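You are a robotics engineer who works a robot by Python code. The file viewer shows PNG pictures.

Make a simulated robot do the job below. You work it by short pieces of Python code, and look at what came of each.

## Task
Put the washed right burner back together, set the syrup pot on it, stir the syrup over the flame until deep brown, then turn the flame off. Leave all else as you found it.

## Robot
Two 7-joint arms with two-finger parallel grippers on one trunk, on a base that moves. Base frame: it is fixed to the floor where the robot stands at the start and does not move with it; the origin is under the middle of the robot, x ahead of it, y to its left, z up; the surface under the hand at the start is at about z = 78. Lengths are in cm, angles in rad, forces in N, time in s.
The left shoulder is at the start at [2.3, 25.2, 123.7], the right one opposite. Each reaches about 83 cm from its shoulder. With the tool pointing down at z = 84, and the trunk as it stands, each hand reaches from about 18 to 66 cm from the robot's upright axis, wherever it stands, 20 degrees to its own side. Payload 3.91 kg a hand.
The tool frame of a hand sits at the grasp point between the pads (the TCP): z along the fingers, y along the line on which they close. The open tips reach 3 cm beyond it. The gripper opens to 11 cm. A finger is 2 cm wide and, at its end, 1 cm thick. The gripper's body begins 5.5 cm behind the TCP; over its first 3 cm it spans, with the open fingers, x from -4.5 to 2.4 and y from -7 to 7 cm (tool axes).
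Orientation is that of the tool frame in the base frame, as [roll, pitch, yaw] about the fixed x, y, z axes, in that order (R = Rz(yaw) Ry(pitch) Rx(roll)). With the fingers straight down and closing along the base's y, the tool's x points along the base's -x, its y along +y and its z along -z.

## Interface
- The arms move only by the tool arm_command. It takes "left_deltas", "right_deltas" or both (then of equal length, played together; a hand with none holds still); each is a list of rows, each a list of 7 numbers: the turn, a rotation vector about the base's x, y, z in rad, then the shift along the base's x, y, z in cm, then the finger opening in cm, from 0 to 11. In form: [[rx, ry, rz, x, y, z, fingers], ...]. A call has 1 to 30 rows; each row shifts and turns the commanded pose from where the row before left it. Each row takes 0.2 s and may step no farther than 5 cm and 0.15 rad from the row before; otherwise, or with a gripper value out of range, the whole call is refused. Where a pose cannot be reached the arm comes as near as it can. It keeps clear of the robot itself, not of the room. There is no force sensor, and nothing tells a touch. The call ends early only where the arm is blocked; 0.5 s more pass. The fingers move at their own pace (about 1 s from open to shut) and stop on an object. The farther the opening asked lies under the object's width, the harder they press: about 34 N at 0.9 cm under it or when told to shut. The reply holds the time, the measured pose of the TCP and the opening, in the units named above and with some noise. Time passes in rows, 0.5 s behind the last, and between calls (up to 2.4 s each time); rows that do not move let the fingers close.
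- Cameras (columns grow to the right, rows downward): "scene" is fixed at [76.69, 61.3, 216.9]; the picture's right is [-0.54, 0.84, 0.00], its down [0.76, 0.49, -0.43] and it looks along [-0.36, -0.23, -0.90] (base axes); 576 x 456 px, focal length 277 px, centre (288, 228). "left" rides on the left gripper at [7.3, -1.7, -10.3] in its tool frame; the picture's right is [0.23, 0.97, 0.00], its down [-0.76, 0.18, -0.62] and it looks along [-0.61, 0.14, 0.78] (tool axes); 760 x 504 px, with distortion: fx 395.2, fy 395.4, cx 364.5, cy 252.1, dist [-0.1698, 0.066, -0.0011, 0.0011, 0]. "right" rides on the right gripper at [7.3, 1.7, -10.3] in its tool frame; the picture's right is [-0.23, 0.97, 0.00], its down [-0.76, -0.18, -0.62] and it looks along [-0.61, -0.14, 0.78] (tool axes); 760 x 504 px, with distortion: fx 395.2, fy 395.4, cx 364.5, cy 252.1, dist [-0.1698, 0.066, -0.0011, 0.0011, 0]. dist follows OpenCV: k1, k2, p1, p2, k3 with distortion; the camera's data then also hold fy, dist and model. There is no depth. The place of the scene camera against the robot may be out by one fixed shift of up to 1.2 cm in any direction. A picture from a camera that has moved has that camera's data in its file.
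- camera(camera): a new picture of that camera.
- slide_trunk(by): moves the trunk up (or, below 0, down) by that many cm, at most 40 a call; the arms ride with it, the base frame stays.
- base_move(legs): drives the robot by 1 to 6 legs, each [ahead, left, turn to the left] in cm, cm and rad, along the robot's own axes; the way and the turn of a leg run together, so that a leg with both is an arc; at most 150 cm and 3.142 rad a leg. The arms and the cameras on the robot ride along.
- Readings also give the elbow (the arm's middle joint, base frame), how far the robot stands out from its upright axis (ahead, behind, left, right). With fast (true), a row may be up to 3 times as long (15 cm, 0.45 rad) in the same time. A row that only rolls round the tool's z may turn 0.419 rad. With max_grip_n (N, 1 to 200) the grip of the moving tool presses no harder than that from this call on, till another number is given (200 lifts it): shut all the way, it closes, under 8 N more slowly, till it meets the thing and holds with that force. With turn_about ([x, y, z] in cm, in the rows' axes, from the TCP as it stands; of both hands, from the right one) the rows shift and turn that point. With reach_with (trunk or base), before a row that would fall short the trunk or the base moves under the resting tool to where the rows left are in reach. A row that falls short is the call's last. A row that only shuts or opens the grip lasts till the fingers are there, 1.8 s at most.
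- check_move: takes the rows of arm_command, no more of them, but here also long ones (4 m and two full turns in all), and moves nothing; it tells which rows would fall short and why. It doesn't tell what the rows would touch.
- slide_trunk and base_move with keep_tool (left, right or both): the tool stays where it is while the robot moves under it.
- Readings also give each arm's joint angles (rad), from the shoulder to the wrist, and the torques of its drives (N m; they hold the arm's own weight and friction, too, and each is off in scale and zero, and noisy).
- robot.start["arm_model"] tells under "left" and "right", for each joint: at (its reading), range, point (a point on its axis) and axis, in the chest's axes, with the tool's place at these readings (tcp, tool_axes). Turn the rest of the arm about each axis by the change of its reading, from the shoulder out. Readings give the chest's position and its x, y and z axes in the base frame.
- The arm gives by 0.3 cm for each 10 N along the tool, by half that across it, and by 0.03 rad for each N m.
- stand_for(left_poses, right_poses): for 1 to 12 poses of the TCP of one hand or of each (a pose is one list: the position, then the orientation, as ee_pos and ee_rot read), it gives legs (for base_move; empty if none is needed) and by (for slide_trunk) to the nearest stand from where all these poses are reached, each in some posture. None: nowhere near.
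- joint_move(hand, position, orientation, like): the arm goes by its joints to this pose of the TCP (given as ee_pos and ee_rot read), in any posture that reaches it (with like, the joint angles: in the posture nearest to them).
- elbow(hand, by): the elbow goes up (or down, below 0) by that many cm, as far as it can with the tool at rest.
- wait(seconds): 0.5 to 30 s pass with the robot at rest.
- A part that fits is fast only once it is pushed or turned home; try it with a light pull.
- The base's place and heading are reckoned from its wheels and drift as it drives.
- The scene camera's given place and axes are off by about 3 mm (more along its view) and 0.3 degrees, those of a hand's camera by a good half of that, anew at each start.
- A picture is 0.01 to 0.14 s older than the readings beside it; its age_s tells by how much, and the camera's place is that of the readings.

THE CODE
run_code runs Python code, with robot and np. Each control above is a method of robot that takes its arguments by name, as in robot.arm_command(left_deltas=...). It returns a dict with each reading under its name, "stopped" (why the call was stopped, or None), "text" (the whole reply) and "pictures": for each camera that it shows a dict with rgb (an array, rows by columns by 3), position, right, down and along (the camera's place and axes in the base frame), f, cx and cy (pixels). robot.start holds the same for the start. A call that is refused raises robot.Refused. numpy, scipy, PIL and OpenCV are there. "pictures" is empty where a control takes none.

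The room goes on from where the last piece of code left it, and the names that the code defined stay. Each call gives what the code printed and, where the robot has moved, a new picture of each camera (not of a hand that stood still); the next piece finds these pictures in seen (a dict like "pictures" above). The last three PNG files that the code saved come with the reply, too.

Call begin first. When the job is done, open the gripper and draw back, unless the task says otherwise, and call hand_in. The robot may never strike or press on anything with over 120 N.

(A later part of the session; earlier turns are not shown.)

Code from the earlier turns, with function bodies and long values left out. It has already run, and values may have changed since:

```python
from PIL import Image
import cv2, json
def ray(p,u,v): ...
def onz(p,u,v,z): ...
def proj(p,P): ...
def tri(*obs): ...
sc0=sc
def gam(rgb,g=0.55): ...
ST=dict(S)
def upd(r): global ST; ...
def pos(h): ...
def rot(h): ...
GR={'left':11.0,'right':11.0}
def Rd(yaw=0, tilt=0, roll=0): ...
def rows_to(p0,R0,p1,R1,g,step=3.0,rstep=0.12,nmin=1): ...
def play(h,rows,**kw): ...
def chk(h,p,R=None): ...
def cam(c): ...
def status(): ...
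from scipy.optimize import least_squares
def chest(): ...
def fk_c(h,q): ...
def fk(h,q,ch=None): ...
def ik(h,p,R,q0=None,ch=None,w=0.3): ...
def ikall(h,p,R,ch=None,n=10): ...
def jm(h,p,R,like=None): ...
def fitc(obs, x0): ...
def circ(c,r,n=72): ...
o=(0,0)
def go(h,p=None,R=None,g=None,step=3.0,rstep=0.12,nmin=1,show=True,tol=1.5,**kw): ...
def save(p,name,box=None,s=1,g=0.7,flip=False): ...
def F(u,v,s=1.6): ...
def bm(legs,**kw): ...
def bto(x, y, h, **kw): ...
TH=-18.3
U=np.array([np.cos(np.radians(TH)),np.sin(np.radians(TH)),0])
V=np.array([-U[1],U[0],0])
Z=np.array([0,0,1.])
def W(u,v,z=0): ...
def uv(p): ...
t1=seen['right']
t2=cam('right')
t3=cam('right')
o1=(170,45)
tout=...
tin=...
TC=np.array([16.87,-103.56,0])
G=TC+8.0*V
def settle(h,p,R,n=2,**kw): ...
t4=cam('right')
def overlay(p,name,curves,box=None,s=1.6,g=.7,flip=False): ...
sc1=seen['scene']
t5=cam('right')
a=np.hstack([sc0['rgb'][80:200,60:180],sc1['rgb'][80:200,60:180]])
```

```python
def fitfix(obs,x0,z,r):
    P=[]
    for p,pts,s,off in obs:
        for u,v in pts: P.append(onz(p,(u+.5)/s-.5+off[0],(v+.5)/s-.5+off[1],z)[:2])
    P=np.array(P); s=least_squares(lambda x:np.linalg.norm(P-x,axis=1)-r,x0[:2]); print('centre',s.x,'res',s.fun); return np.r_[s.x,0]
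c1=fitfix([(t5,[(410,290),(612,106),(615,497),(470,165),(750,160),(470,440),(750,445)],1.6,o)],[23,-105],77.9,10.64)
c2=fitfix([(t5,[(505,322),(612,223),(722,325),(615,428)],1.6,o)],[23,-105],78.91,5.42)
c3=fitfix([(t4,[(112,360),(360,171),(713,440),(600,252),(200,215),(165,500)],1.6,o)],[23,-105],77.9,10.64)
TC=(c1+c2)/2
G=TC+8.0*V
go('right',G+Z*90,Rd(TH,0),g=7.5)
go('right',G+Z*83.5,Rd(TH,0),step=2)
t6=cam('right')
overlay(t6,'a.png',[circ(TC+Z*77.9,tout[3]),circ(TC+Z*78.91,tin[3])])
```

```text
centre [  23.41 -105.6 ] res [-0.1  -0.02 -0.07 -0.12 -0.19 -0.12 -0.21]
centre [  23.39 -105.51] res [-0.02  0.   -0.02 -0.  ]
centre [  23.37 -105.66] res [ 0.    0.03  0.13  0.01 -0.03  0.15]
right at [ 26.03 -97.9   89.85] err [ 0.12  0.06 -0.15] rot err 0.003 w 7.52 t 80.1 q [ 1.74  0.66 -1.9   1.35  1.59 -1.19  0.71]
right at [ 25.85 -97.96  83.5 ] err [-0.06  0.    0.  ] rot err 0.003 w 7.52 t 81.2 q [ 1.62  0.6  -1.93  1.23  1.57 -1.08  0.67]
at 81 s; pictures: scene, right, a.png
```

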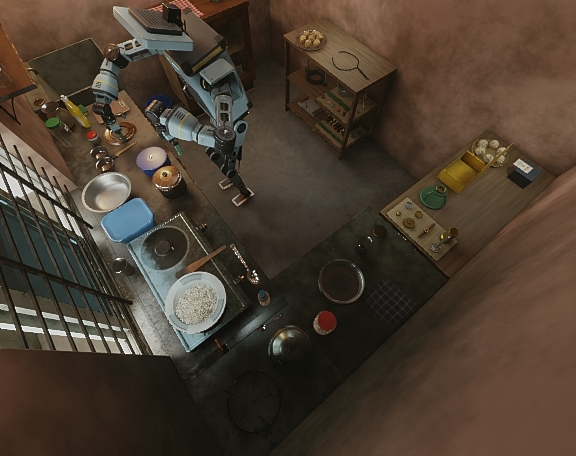

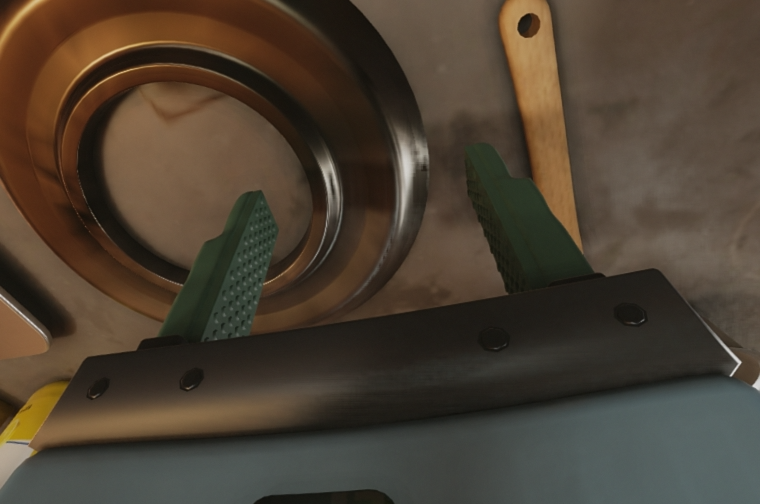

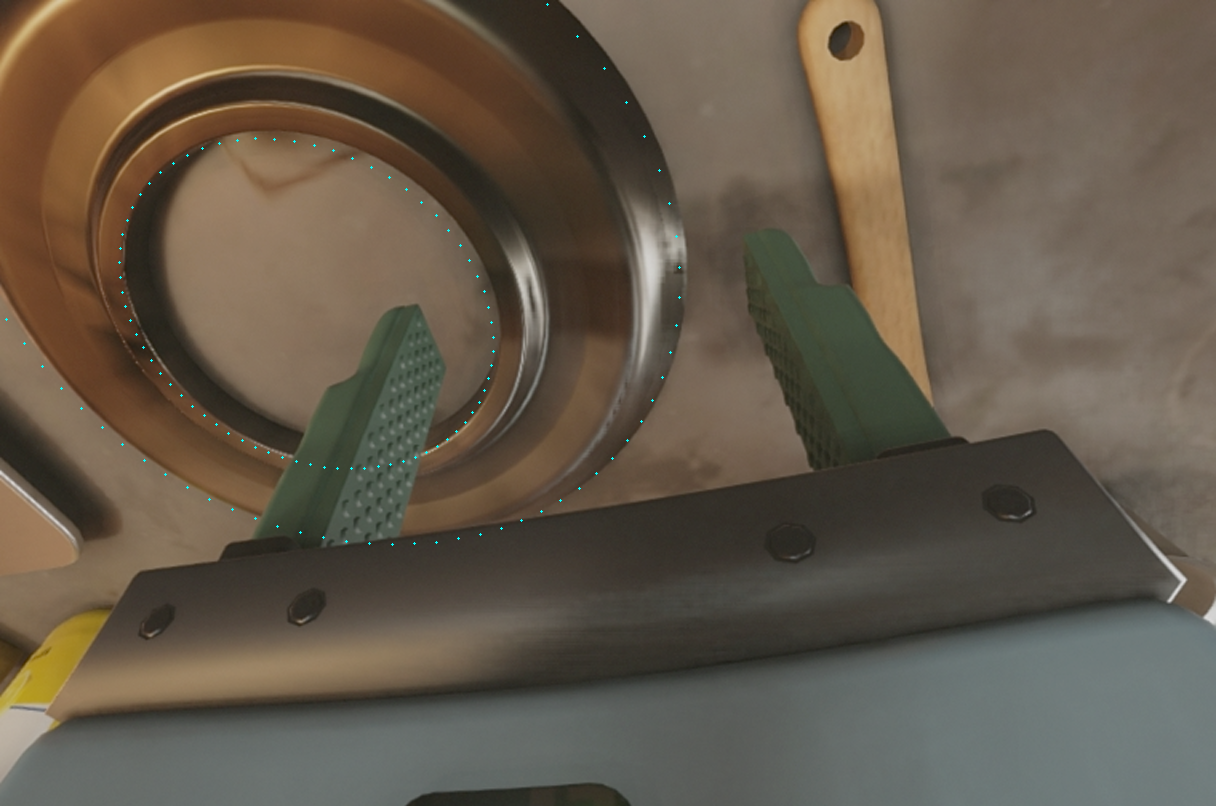

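```python
def step(h,d=(0,0,0),rv=(0,0,0),n=1,hold=0,g=None,show=True,**kw):
    if g is not None: GR[h]=g
    rows=[list(np.array(rv)/n)+list(np.array(d)/n)+[GR[h]] for i in range(n)]+[[0]*6+[GR[h]] for i in range(hold)]
    r=play(h,rows,**kw)
    if show: print(h,pos(h),'w',ST[h+'_gripper_width'],'tq',np.array(ST[h+'_joint torques']),'t',ST['t'])
    return r
step('right',[-0.15,0.05,-2.0],n=3,hold=1)
for i in range(4): step('right',[0,0,-0.2],hold=1)
```

```text
right [ 25.72 -97.84  81.74] w 7.52 tq [19.03  1.49  6.51  0.42  0.02 -0.03 -0.01] t 82.2
right [ 25.8  -97.87  81.42] w 7.52 tq [19.73  0.63  6.69  0.47 -0.04 -0.13  0.05] t 82.6
right [ 25.53 -97.86  81.34] w 7.52 tq [19.38  1.43  6.05  0.35 -0.05  0.01  0.06] t 83.1
right [ 25.69 -97.95  80.98] w 7.52 tq [19.83  0.22  6.22 -0.27 -0.03 -0.04  0.01] t 83.6
right [ 25.71 -97.95  80.95] w 7.51 tq [17.43  0.27  5.95 -0.21 -0.02  0.07  0.06] t 84.1
at 84 s; pictures: scene, right
```

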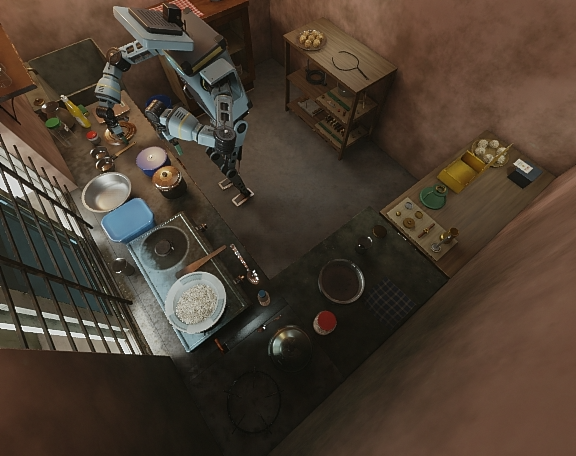

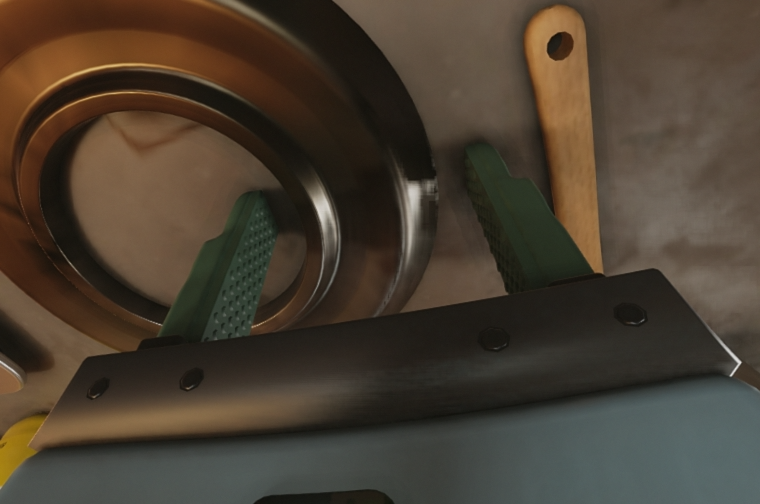

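```python
step('right',[0,0,0.08])
step('right',g=0,hold=3,max_grip_n=30)
t7=cam('right'); save(t7,'a.png',s=1.2)
step('right',[0,0,3],n=5,hold=1)
t8=cam('right'); save(t8,'b.png',s=1.2)
```

```text
right [ 25.71 -97.96  80.95] w 7.51 tq [18.21  1.63  5.59  0.34 -0.04 -0.08  0.07] t 84.5
right [ 25.79 -97.95  81.28] w 4.55 tq [14.78  1.01  3.84  1.25  0.12 -0.22 -0.01] t 86.3
right [ 25.61 -98.08  83.96] w 0.01 tq [18.68  0.37  6.82 -0.2  -0.01 -0.05  0.  ] t 87.9
at 88 s; pictures: scene, right, a.png, b.png
```

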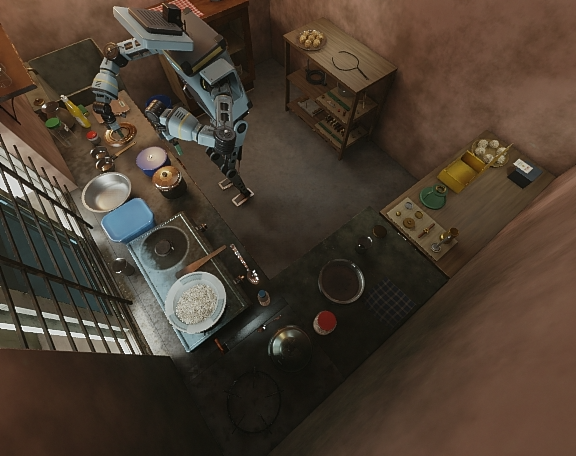

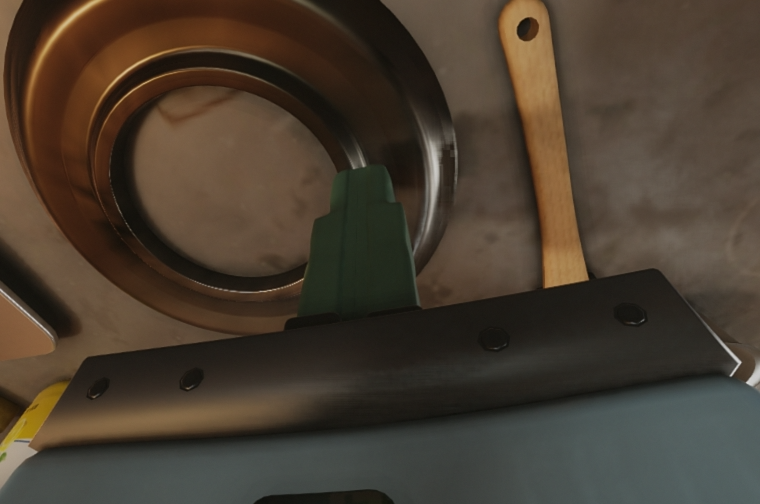

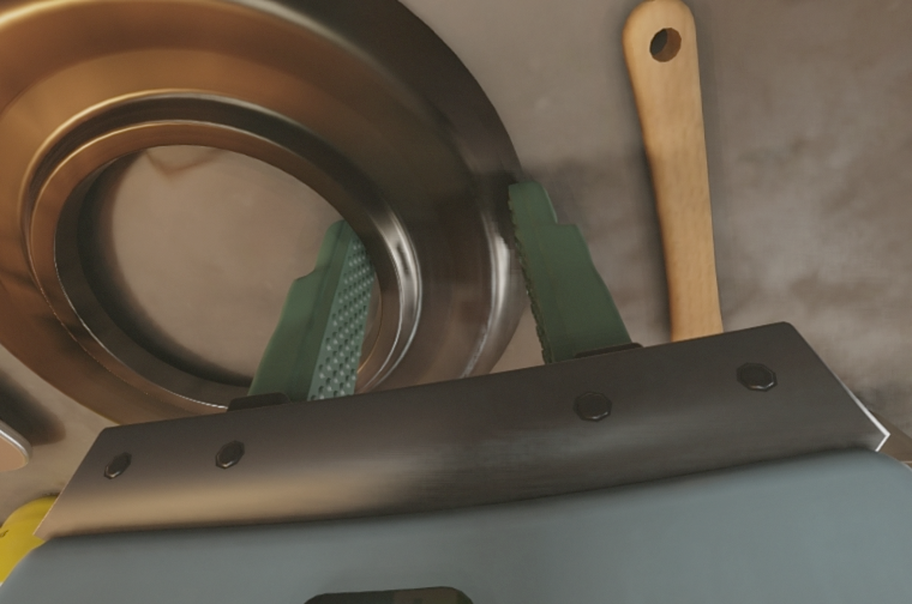

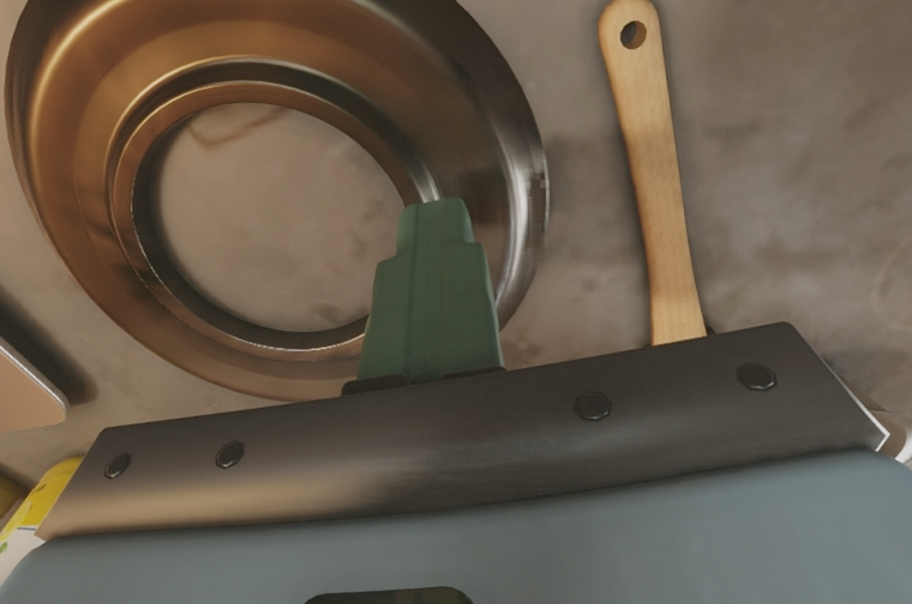

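```python
c1=fitfix([(t8,[(133,205),(240,102),(395,205),(305,349),(190,310),(340,135)],1.2,o)],[23,-104],78.91,5.42)
c2=fitfix([(t8,[(5,90),(549,190),(460,5),(100,305),(250,397)],1.2,o)],[23,-104],77.9,10.64)
TC=(c1+c2)/2
go('right',TC+Z*84,Rd(TH,0),g=7,step=2)
t9=cam('right')
overlay(t9,'a.png',[circ(TC+Z*77.9,tout[3]),circ(TC+Z*78.91,tin[3])])
```

```text
centre [  24.1  -104.63] res [-0.1   0.07 -0.17  0.02 -0.1  -0.02]
centre [  24.27 -104.48] res [ 0.09 -0.05  0.01 -0.17  0.12]
right at [  24.14 -104.57   84.06] err [-0.04 -0.01  0.06] rot err 0.005 w 6.94 t 89.2 q [ 1.61  0.7  -1.9   1.17  1.6  -1.09  0.5 ]
at 89 s; pictures: scene, right, a.png
```

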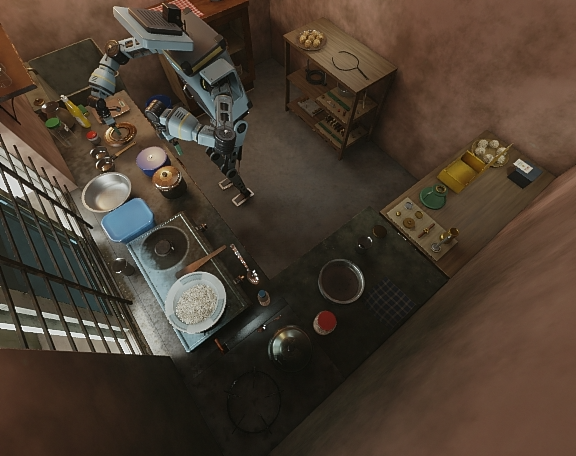

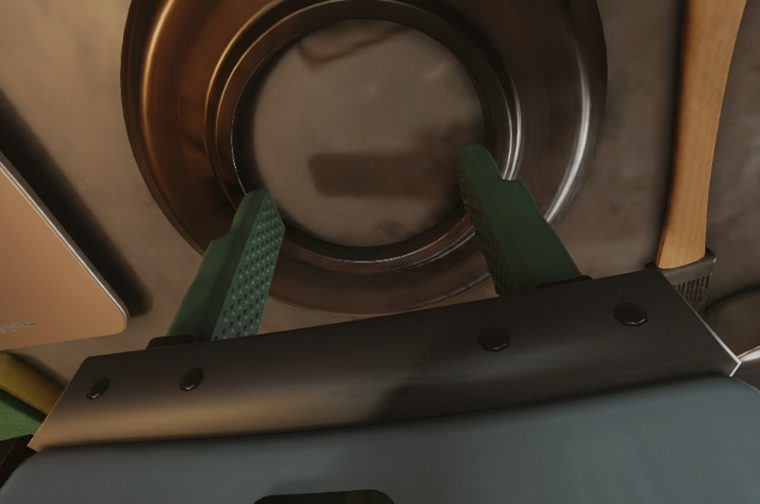

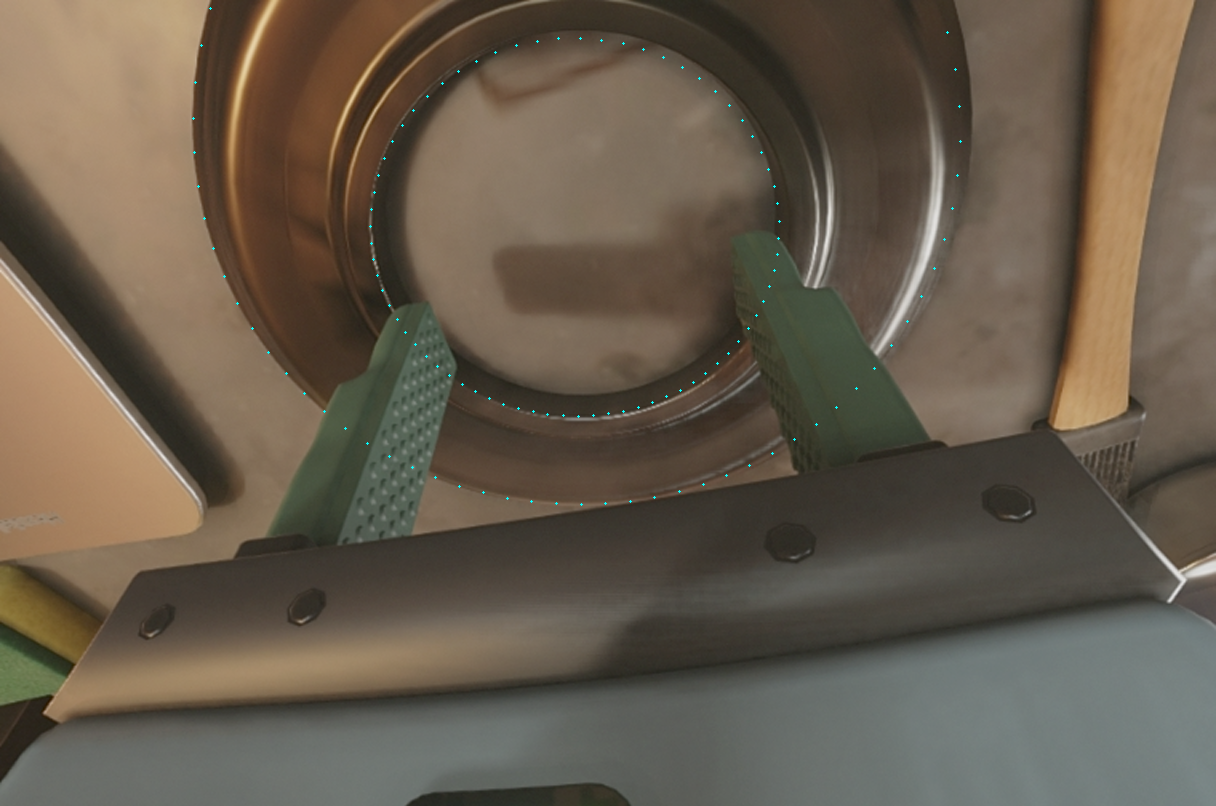

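```python
go('right',TC+Z*81.15,Rd(TH,0),step=1)
step('right',hold=1)
step('right',g=8.2,hold=1)
step('right',g=9.8,hold=3)
t7=cam('right'); save(t7,'a.png',s=1.2)
step('right',[0,0,2],n=4,hold=1)
t8=cam('right'); save(t8,'b.png',s=1.2)
```

```text
right at [  24.27 -104.44   81.09] err [ 0.09  0.12 -0.06] rot err 0.007 w 6.94 t 90.1 q [ 1.55  0.66 -1.89  1.09  1.61 -1.06  0.46]
right [  24.25 -104.42   81.09] w 6.94 tq [19.35  2.05  5.94  0.13  0.   -0.13  0.02] t 90.5
right [  24.24 -104.42   81.12] w 8.17 tq [18.41  1.7   6.35 -0.76  0.08 -0.05  0.02] t 91.3
right [  24.24 -104.43   81.1 ] w 8.88 tq [19.26  1.74  6.41 -0.02 -0.01 -0.07 -0.02] t 97.1
right [  24.34 -104.4    83.13] w 8.88 tq [19.46  1.71  6.57 -0.26  0.01 -0.11  0.07] t 99.3
at 100 s; pictures: scene, right, a.png, b.png
```

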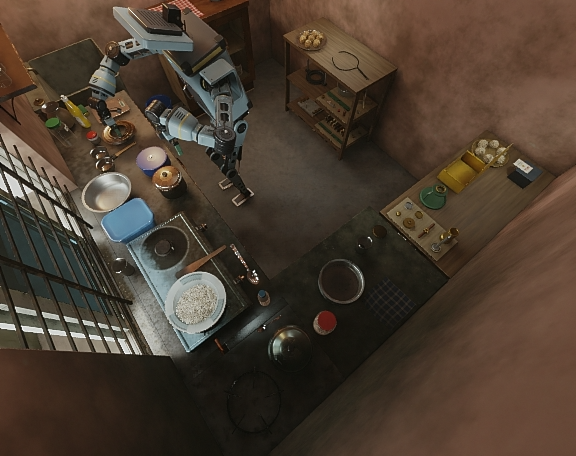

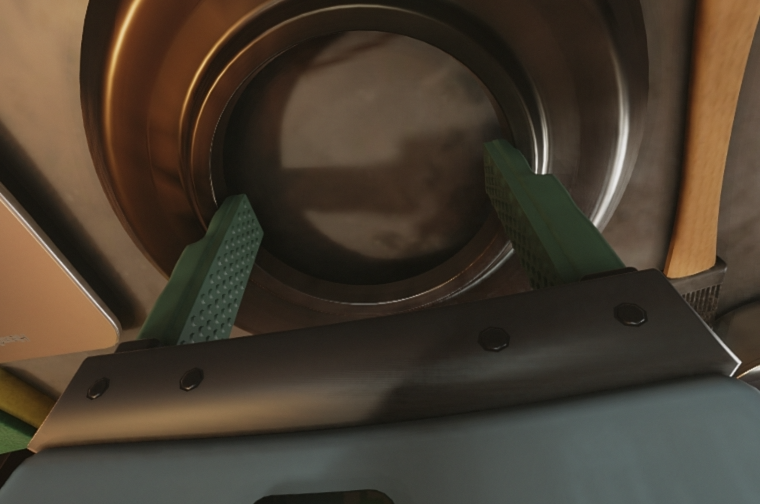

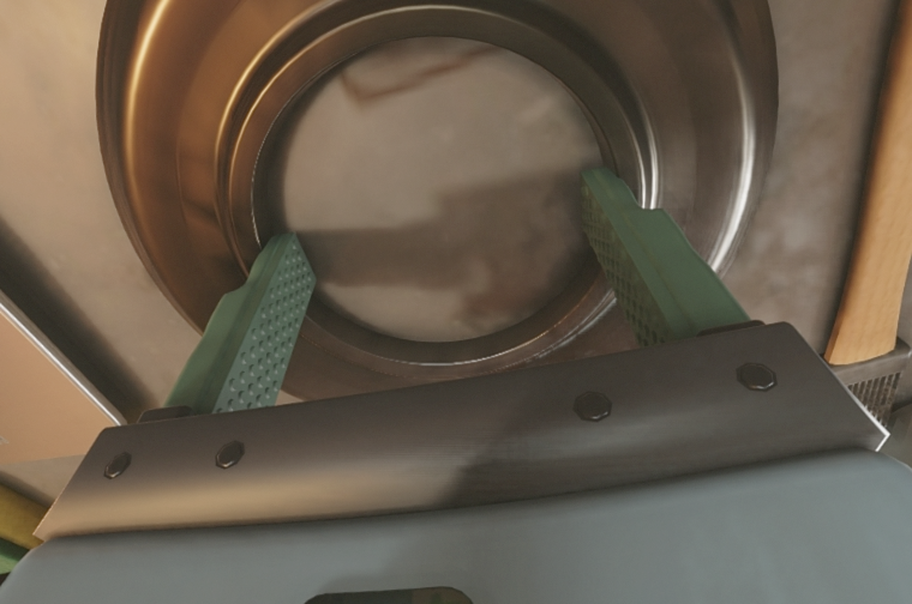

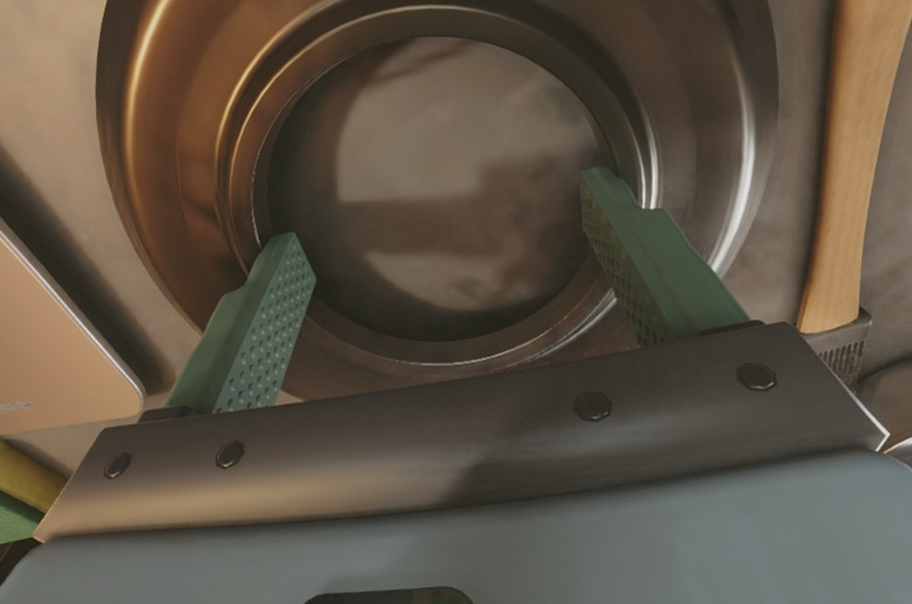

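```python
go('right',TC+Z*100,Rd(TH,0),step=2)
go('right',W(45,-80,108),Rd(TH,0),step=2)
print(uv(ST['robot x, y, heading']))
p=W(8,14); bto(p[0],p[1],TH)
```

```text
right at [  24.04 -104.55   99.78] err [-0.14  0.01 -0.22] rot err 0.004 w 8.88 t 103.8 q [ 1.91  0.83 -1.87  1.39  1.68 -1.36  0.56]
right at [ 17.43 -90.03 107.98] err [-0.17  0.05 -0.02] rot err 0.003 w 8.88 t 106.3 q [ 2.11  0.83 -1.83  1.93  1.74 -1.47  1.08]
[  0.57 -58.08  -0.31]
base [11.95, 10.9, -0.309] L [ 55.77  28.2  112.06] R [ 46.93 -24.11 108.06] t 113.5
at 114 s; pictures: scene, right, left
```

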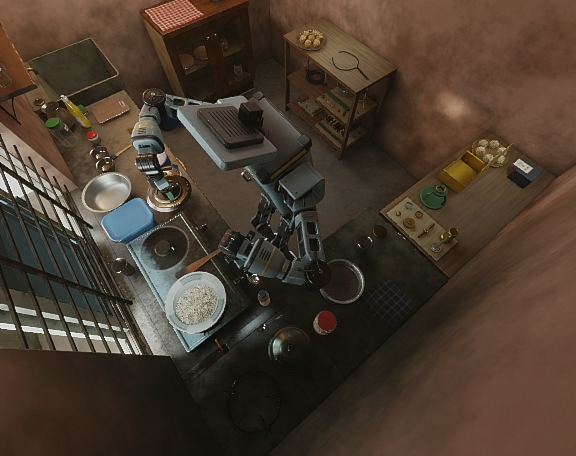

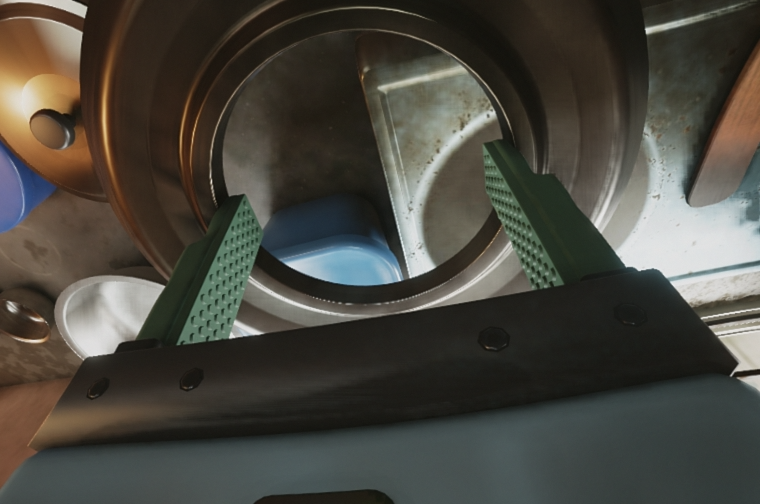

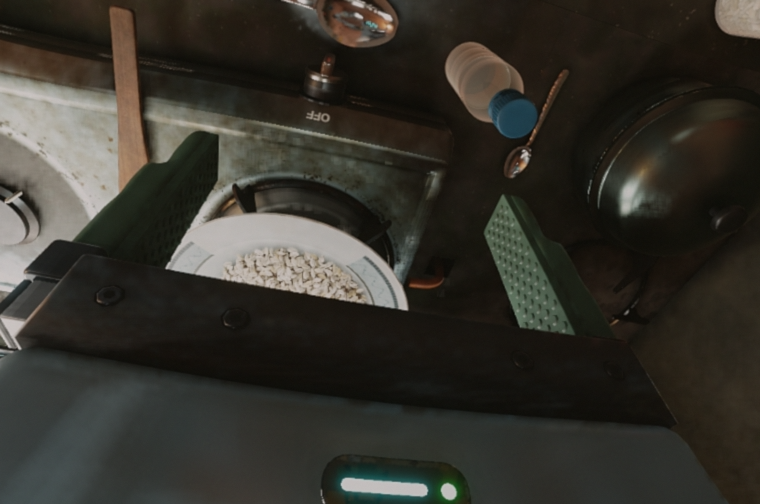

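```python
B=np.array([67.45,-18.43,0])
go('right',B+Z*106,Rd(TH,0),step=2)
go('right',B+Z*96,Rd(TH,0),step=2)
t10=cam('right')
overlay(t10,'a.png',[circ(B+Z*87.69,3.79),circ(B+Z*86.59,4.64)])
```

```text
right at [ 67.43 -18.41 106.01] err [-0.02  0.02  0.01] rot err 0.003 w 8.88 t 118.4 q [ 1.92  0.16 -1.76  0.85  1.76 -1.51  0.68]
right at [ 67.46 -18.5   95.87] err [ 0.01 -0.07 -0.13] rot err 0.002 w 8.88 t 120.0 q [ 1.76  0.14 -1.8   0.81  1.7  -1.36  0.66]
at 120 s; pictures: scene, right, a.png
```

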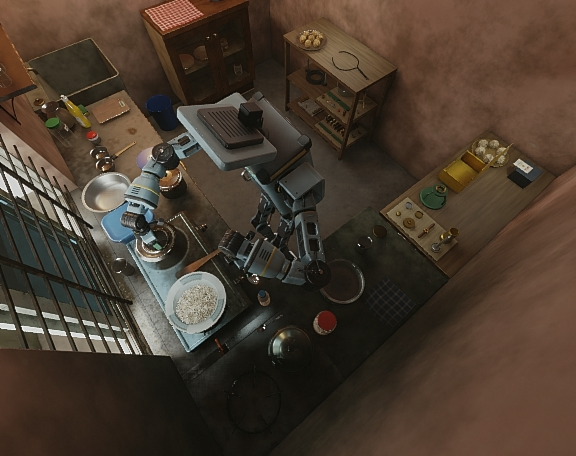

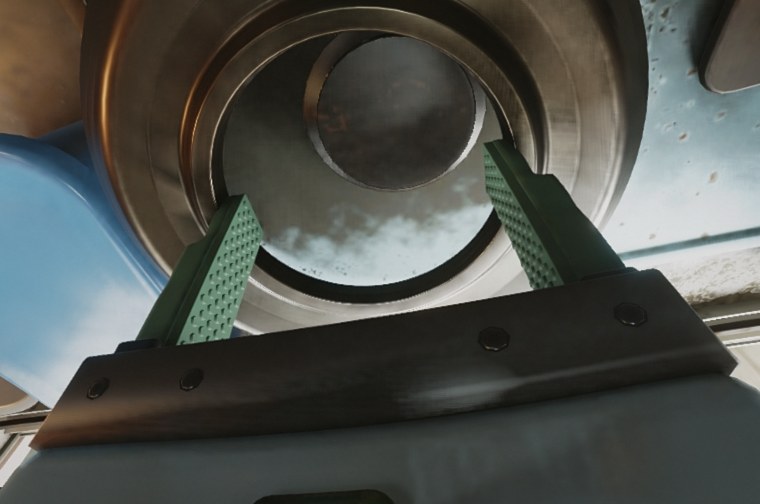

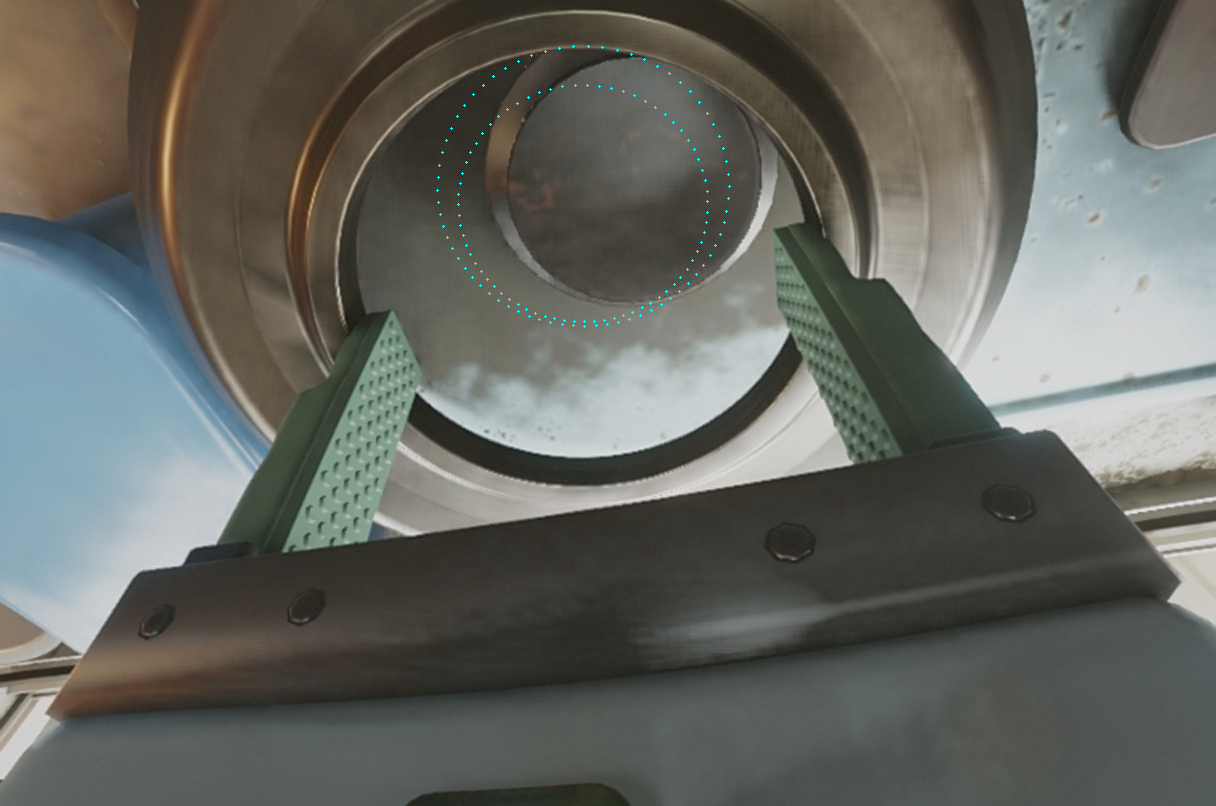

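```python
def holec(p):
    z=p['position'][2]-10.3-2.2
    return fitfix([(p,[(338,270),(580,45),(400,120),(760,112),(590,486),(450,443),(760,413)],1.6,o)],pos('right'),z,5.42)
hc=holec(t10)
s1=fitfix([(t10,[(508,180),(761,175),(635,301),(555,90),(630,57),(545,268),(725,265)],1.6,o)],B,87.69,3.79)
s2=fitfix([(t10,[(486,165),(778,165),(520,258),(510,88)],1.6,o)],B,86.59,4.64)
print(pos('right'),t10['position'])
d=(s1+s2)/2-hc; print(d)
step('right',d+Z*(-3.2),n=4,hold=1)
t11=cam('right'); save(t11,'a.png',s=1.6)
```

```text
centre [ 67.39 -18.38] res [ 0.12  0.13  0.1   0.15  0.3  -0.    0.1 ]
centre [ 67.64 -16.69] res [ 0.02 -0.05 -0.05 -0.05  0.   -0.02  0.03]
centre [ 67.63 -16.69] res [-0.04 -0.11 -0.06 -0.03]
[ 67.46 -18.5   95.87] [ 61.22 -14.56 106.06]
[0.24 1.7  0.  ]
right [ 67.61 -16.62  92.71] w 8.88 tq [23.2  -0.64  5.12 -0.67 -0.02 -0.09 -0.03] t 123.4
at 124 s; pictures: scene, right, a.png
```

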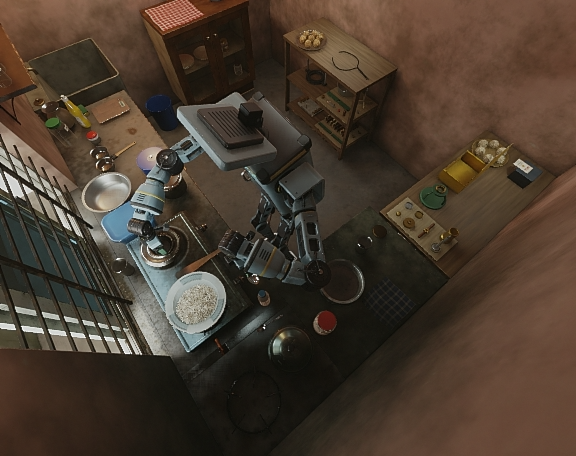

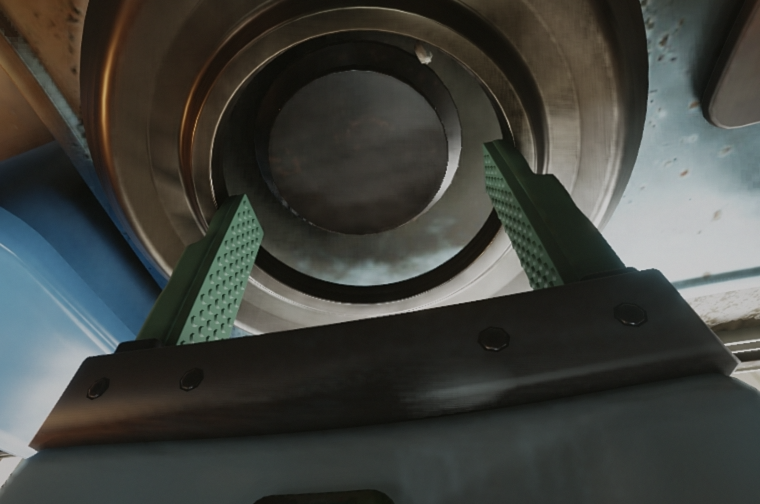

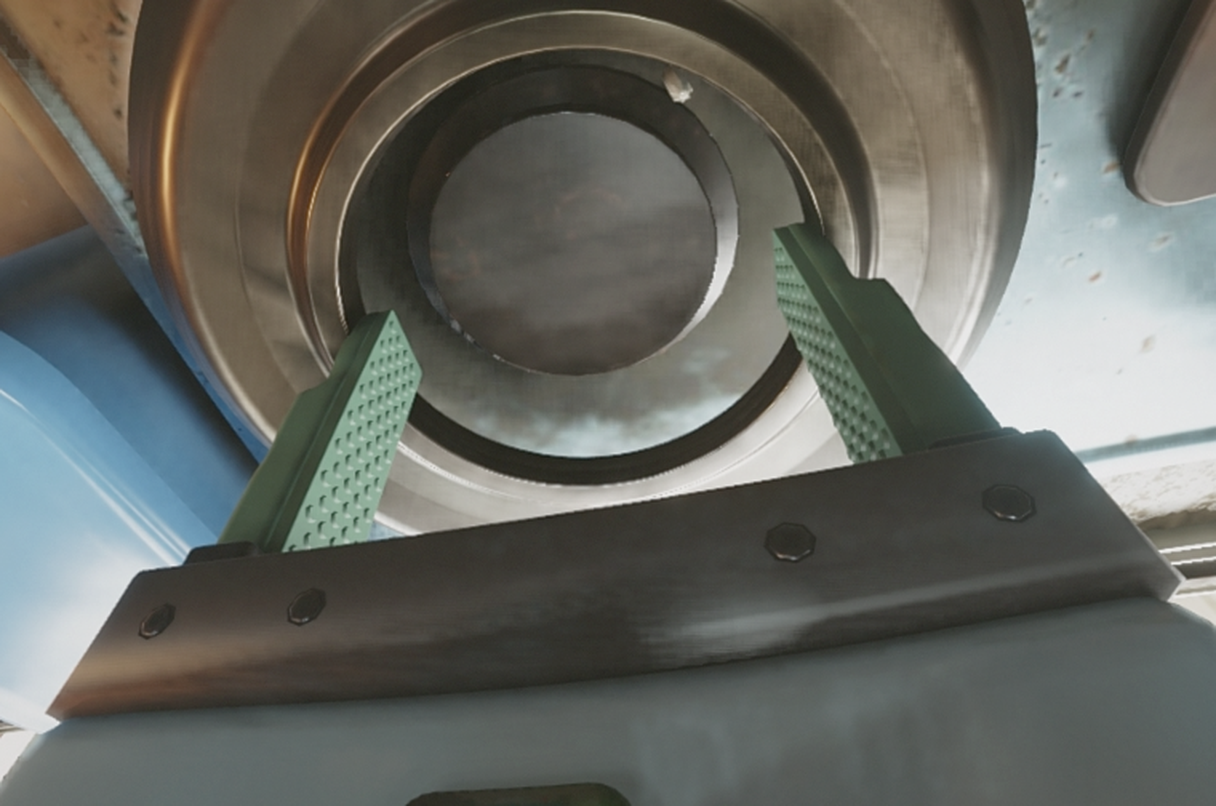

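```python
hc=holec(t11)
s1=fitfix([(t11,[(429,238),(717,238),(572,112),(572,374),(470,148),(675,148),(470,335),(675,335)],1.6,o)],B,87.69,3.79)
d=s1-hc; print(d)
step('right',d+Z*(-1.5),n=3,hold=1)
step('right',Z*(-0.8),n=2,hold=1)
t12=cam('right'); save(t12,'a.png',s=1.6)
for i in range(4): step('right',Z*(-0.2),hold=1)
```

```text
centre [ 67.58 -16.4 ] res [ 0.12  0.11  0.09  0.14  0.28 -0.02  0.08]
centre [ 67.47 -16.64] res [-0.02 -0.   -0.07 -0.04 -0.    0.02  0.   -0.04]
[-0.12 -0.24  0.  ]
right [ 67.64 -16.88  91.21] w 8.88 tq [23.27 -0.83  5.09  0.09  0.03 -0.1   0.  ] t 126.7
right [ 67.51 -16.96  90.47] w 8.88 tq [22.47 -1.15  4.85 -0.92 -0.05 -0.06 -0.07] t 127.6
right [ 67.56 -16.99  90.19] w 8.88 tq [22.24 -1.03  4.97 -0.47 -0.04  0.02 -0.05] t 129.3
right [ 67.56 -16.98  89.87] w 8.88 tq [23.12 -0.92  4.79 -0.61 -0.07 -0.03  0.03] t 129.9
right [ 67.62 -16.92  89.79] w 8.88 tq [22.71 -1.24  4.93 -0.92  0.03 -0.04 -0.05] t 130.6
right [ 67.64 -16.81  89.58] w 8.88 tq [21.24 -0.21  4.43 -0.67 -0.04 -0.17  0.01] t 131.4
at 131 s; pictures: scene, right, a.png
```

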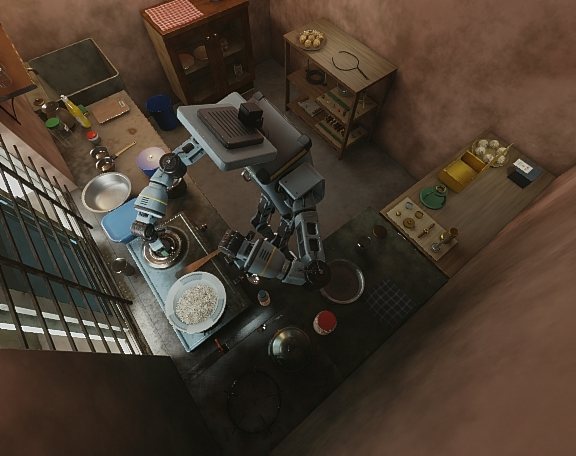

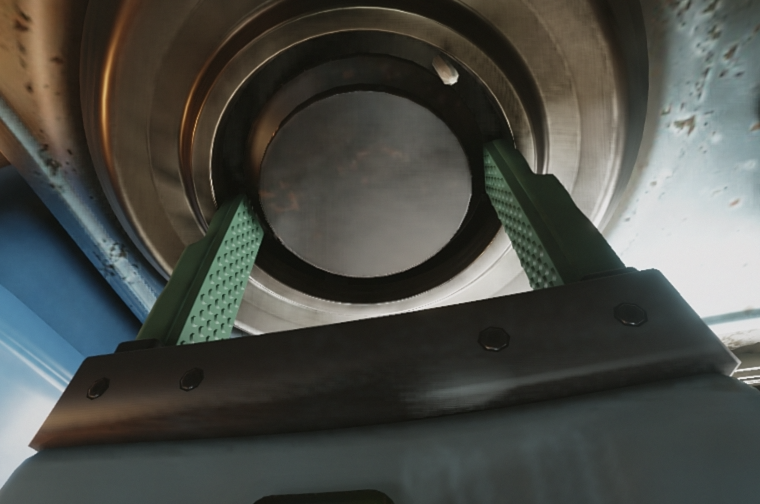

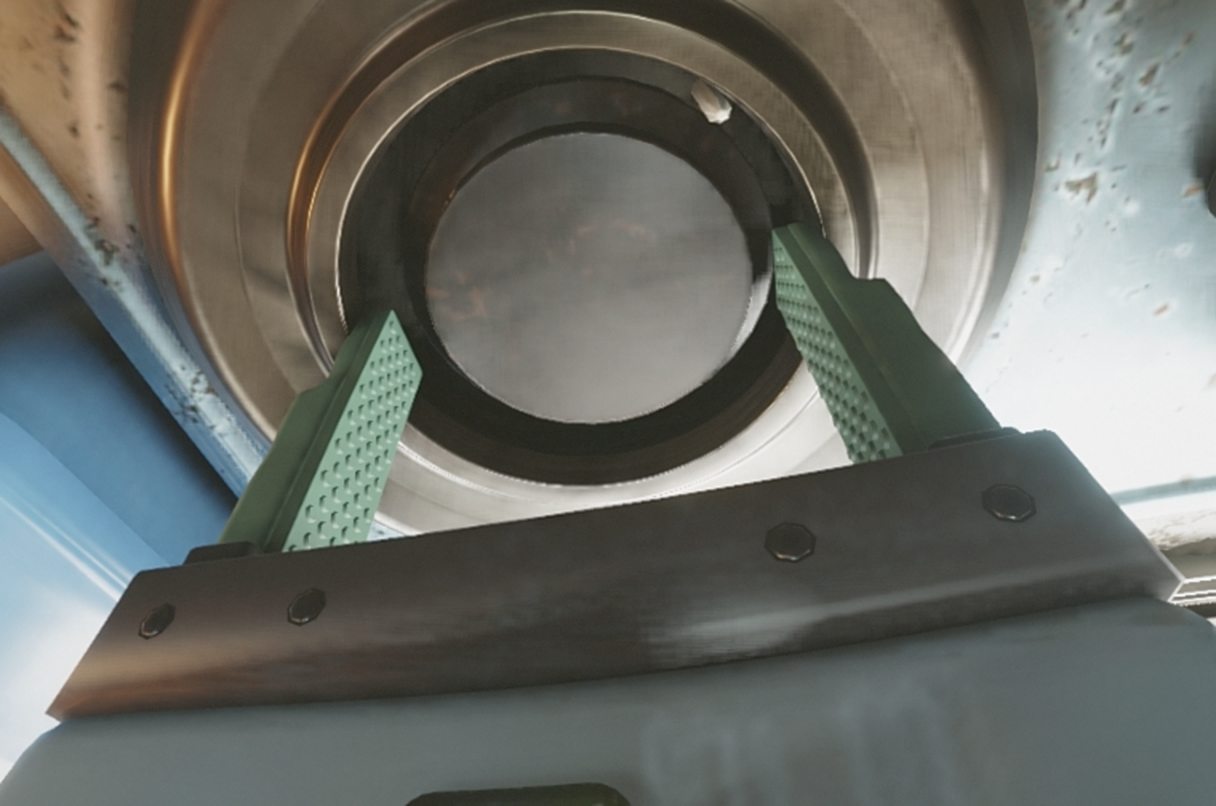

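```python
step('right',Z*(-0.1),hold=1)
step('right',g=8.3,hold=2)
step('right',Z*4,n=6,hold=1)
B=np.array([67.55,-16.67,0])
go('right',B-7*U+Z*103,Rd(TH,-12),g=11)
t13=cam('right')
overlay(t13,'a.png',[circ(B+Z*87.69,3.79),circ(B+Z*86.9,5.42),circ(B+Z*86,10.6)])
```

```text
right [ 67.64 -16.81  89.58] w 8.88 tq [20.99 -0.87  4.38 -0.77 -0.31 -0.1   0.13] t 133.9
right [ 67.71 -16.94  89.92] w 8.34 tq [18.98  0.49  3.08 -0.27 -0.12 -0.47  0.1 ] t 135.0
right [ 67.59 -16.89  93.39] w 8.31 tq [22.01 -0.3   5.39 -0.78  0.08 -0.2   0.04] t 136.5
right at [ 61.14 -14.62 103.29] err [ 0.24 -0.15  0.29] rot err 0.004 w 10.96 t 137.9 q [ 1.89  0.23 -1.77  1.08  1.88 -1.58  0.83]
at 138 s; pictures: scene, right, a.png
```

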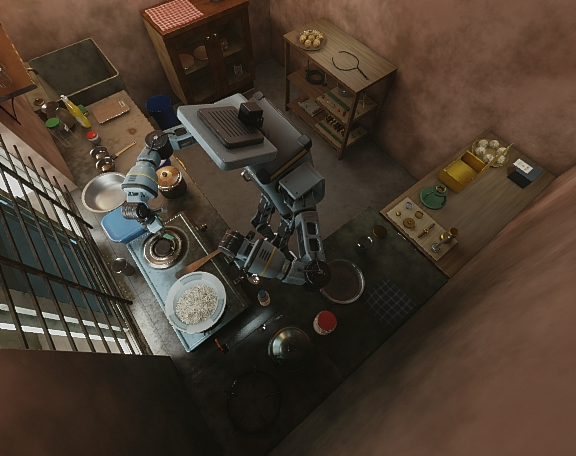

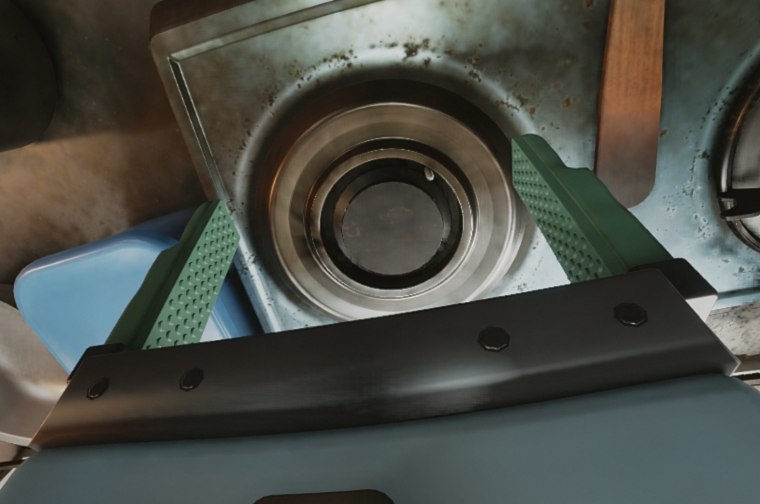

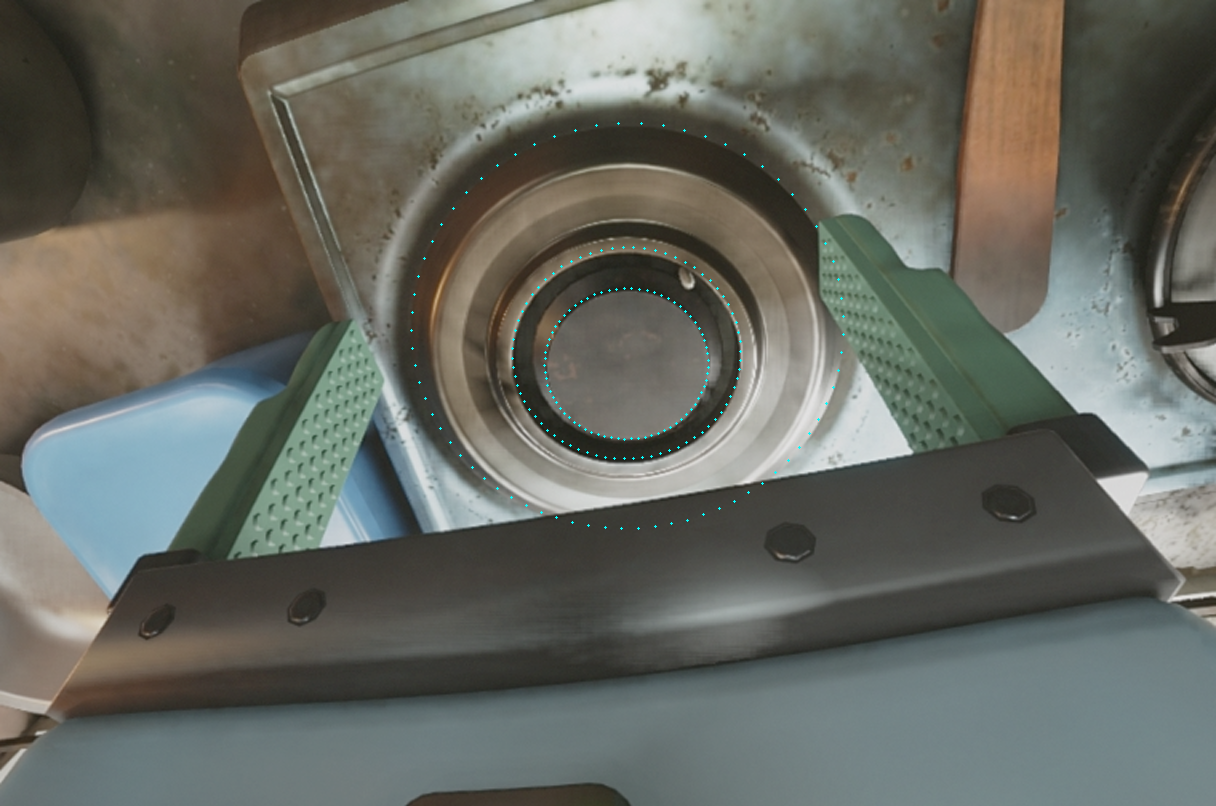

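```python
def body(a,l,z):
    x,y,h=ST['robot x, y, heading']; return np.array([x+a*np.cos(h)-l*np.sin(h),y+a*np.sin(h)+l*np.cos(h),z])
def hd(): return np.degrees(ST['robot x, y, heading'][2])
go('right',body(40,-25,112),Rd(hd(),0))
p=W(-15,12); bto(p[0],p[1],TH)
bto(p[0],p[1],TH+80)
```

```text
right at [ 42.36 -25.21 111.85] err [-0.1  -0.14 -0.15] rot err 0.004 w 10.96 t 139.9 q [ 2.17  0.96 -1.76  2.07  1.8  -1.57  1.09]
base [-10.17, 15.82, -0.313] L [ 33.47  33.13 112.04] R [ 19.82 -20.18 111.8 ] t 142.5
base [-10.8, 16.02, 1.065] L [-19.31  62.51 111.86] R [ 30.45  39.25 111.86] t 146.6
at 147 s; pictures: scene, right, left
```

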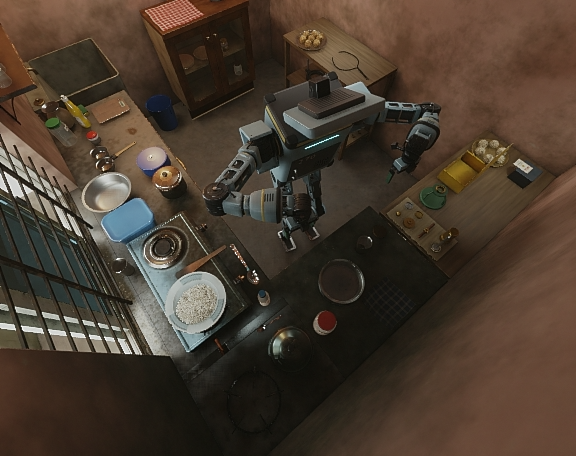

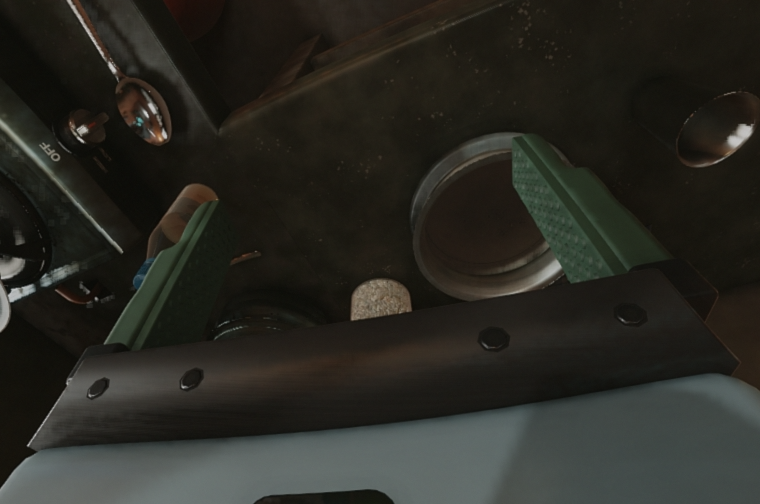

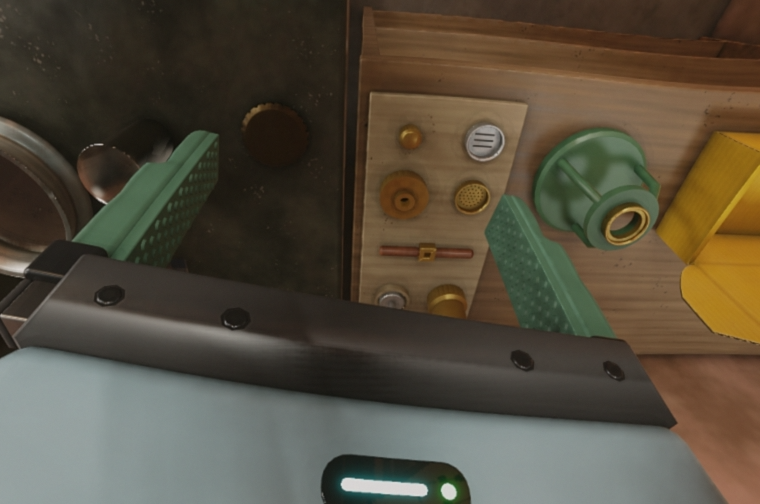

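```python
c=onz(seen['left'],277,138,78.9); print(c)
CAP=np.r_[c[:2],0]
go('left',CAP-3*V+Z*96,Rd(TH+90,0),g=10.5)
k1=cam('left')
go('left',CAP+Z*86,Rd(TH+90,0),step=2)
k2=cam('left'); save(k1,'a.png',s=1.6,g=.5); save(k2,'b.png',s=1.6,g=.5)
```

```text
[-6.99 69.52 78.9 ]
left at [-7.65 66.55 96.05] err [ 0.28 -0.12  0.05] rot err 0.002 w 10.49 t 148.5 q [ 1.45  0.78 -1.33  1.84 -1.83  1.61 -1.93]
left at [-7.35 69.58 86.11] err [-0.36  0.06  0.11] rot err 0.003 w 10.49 t 150.1 q [ 1.32  0.71 -1.4   1.6  -1.95  1.42 -2.07]
at 150 s; pictures: scene, left, a.png, b.png
```

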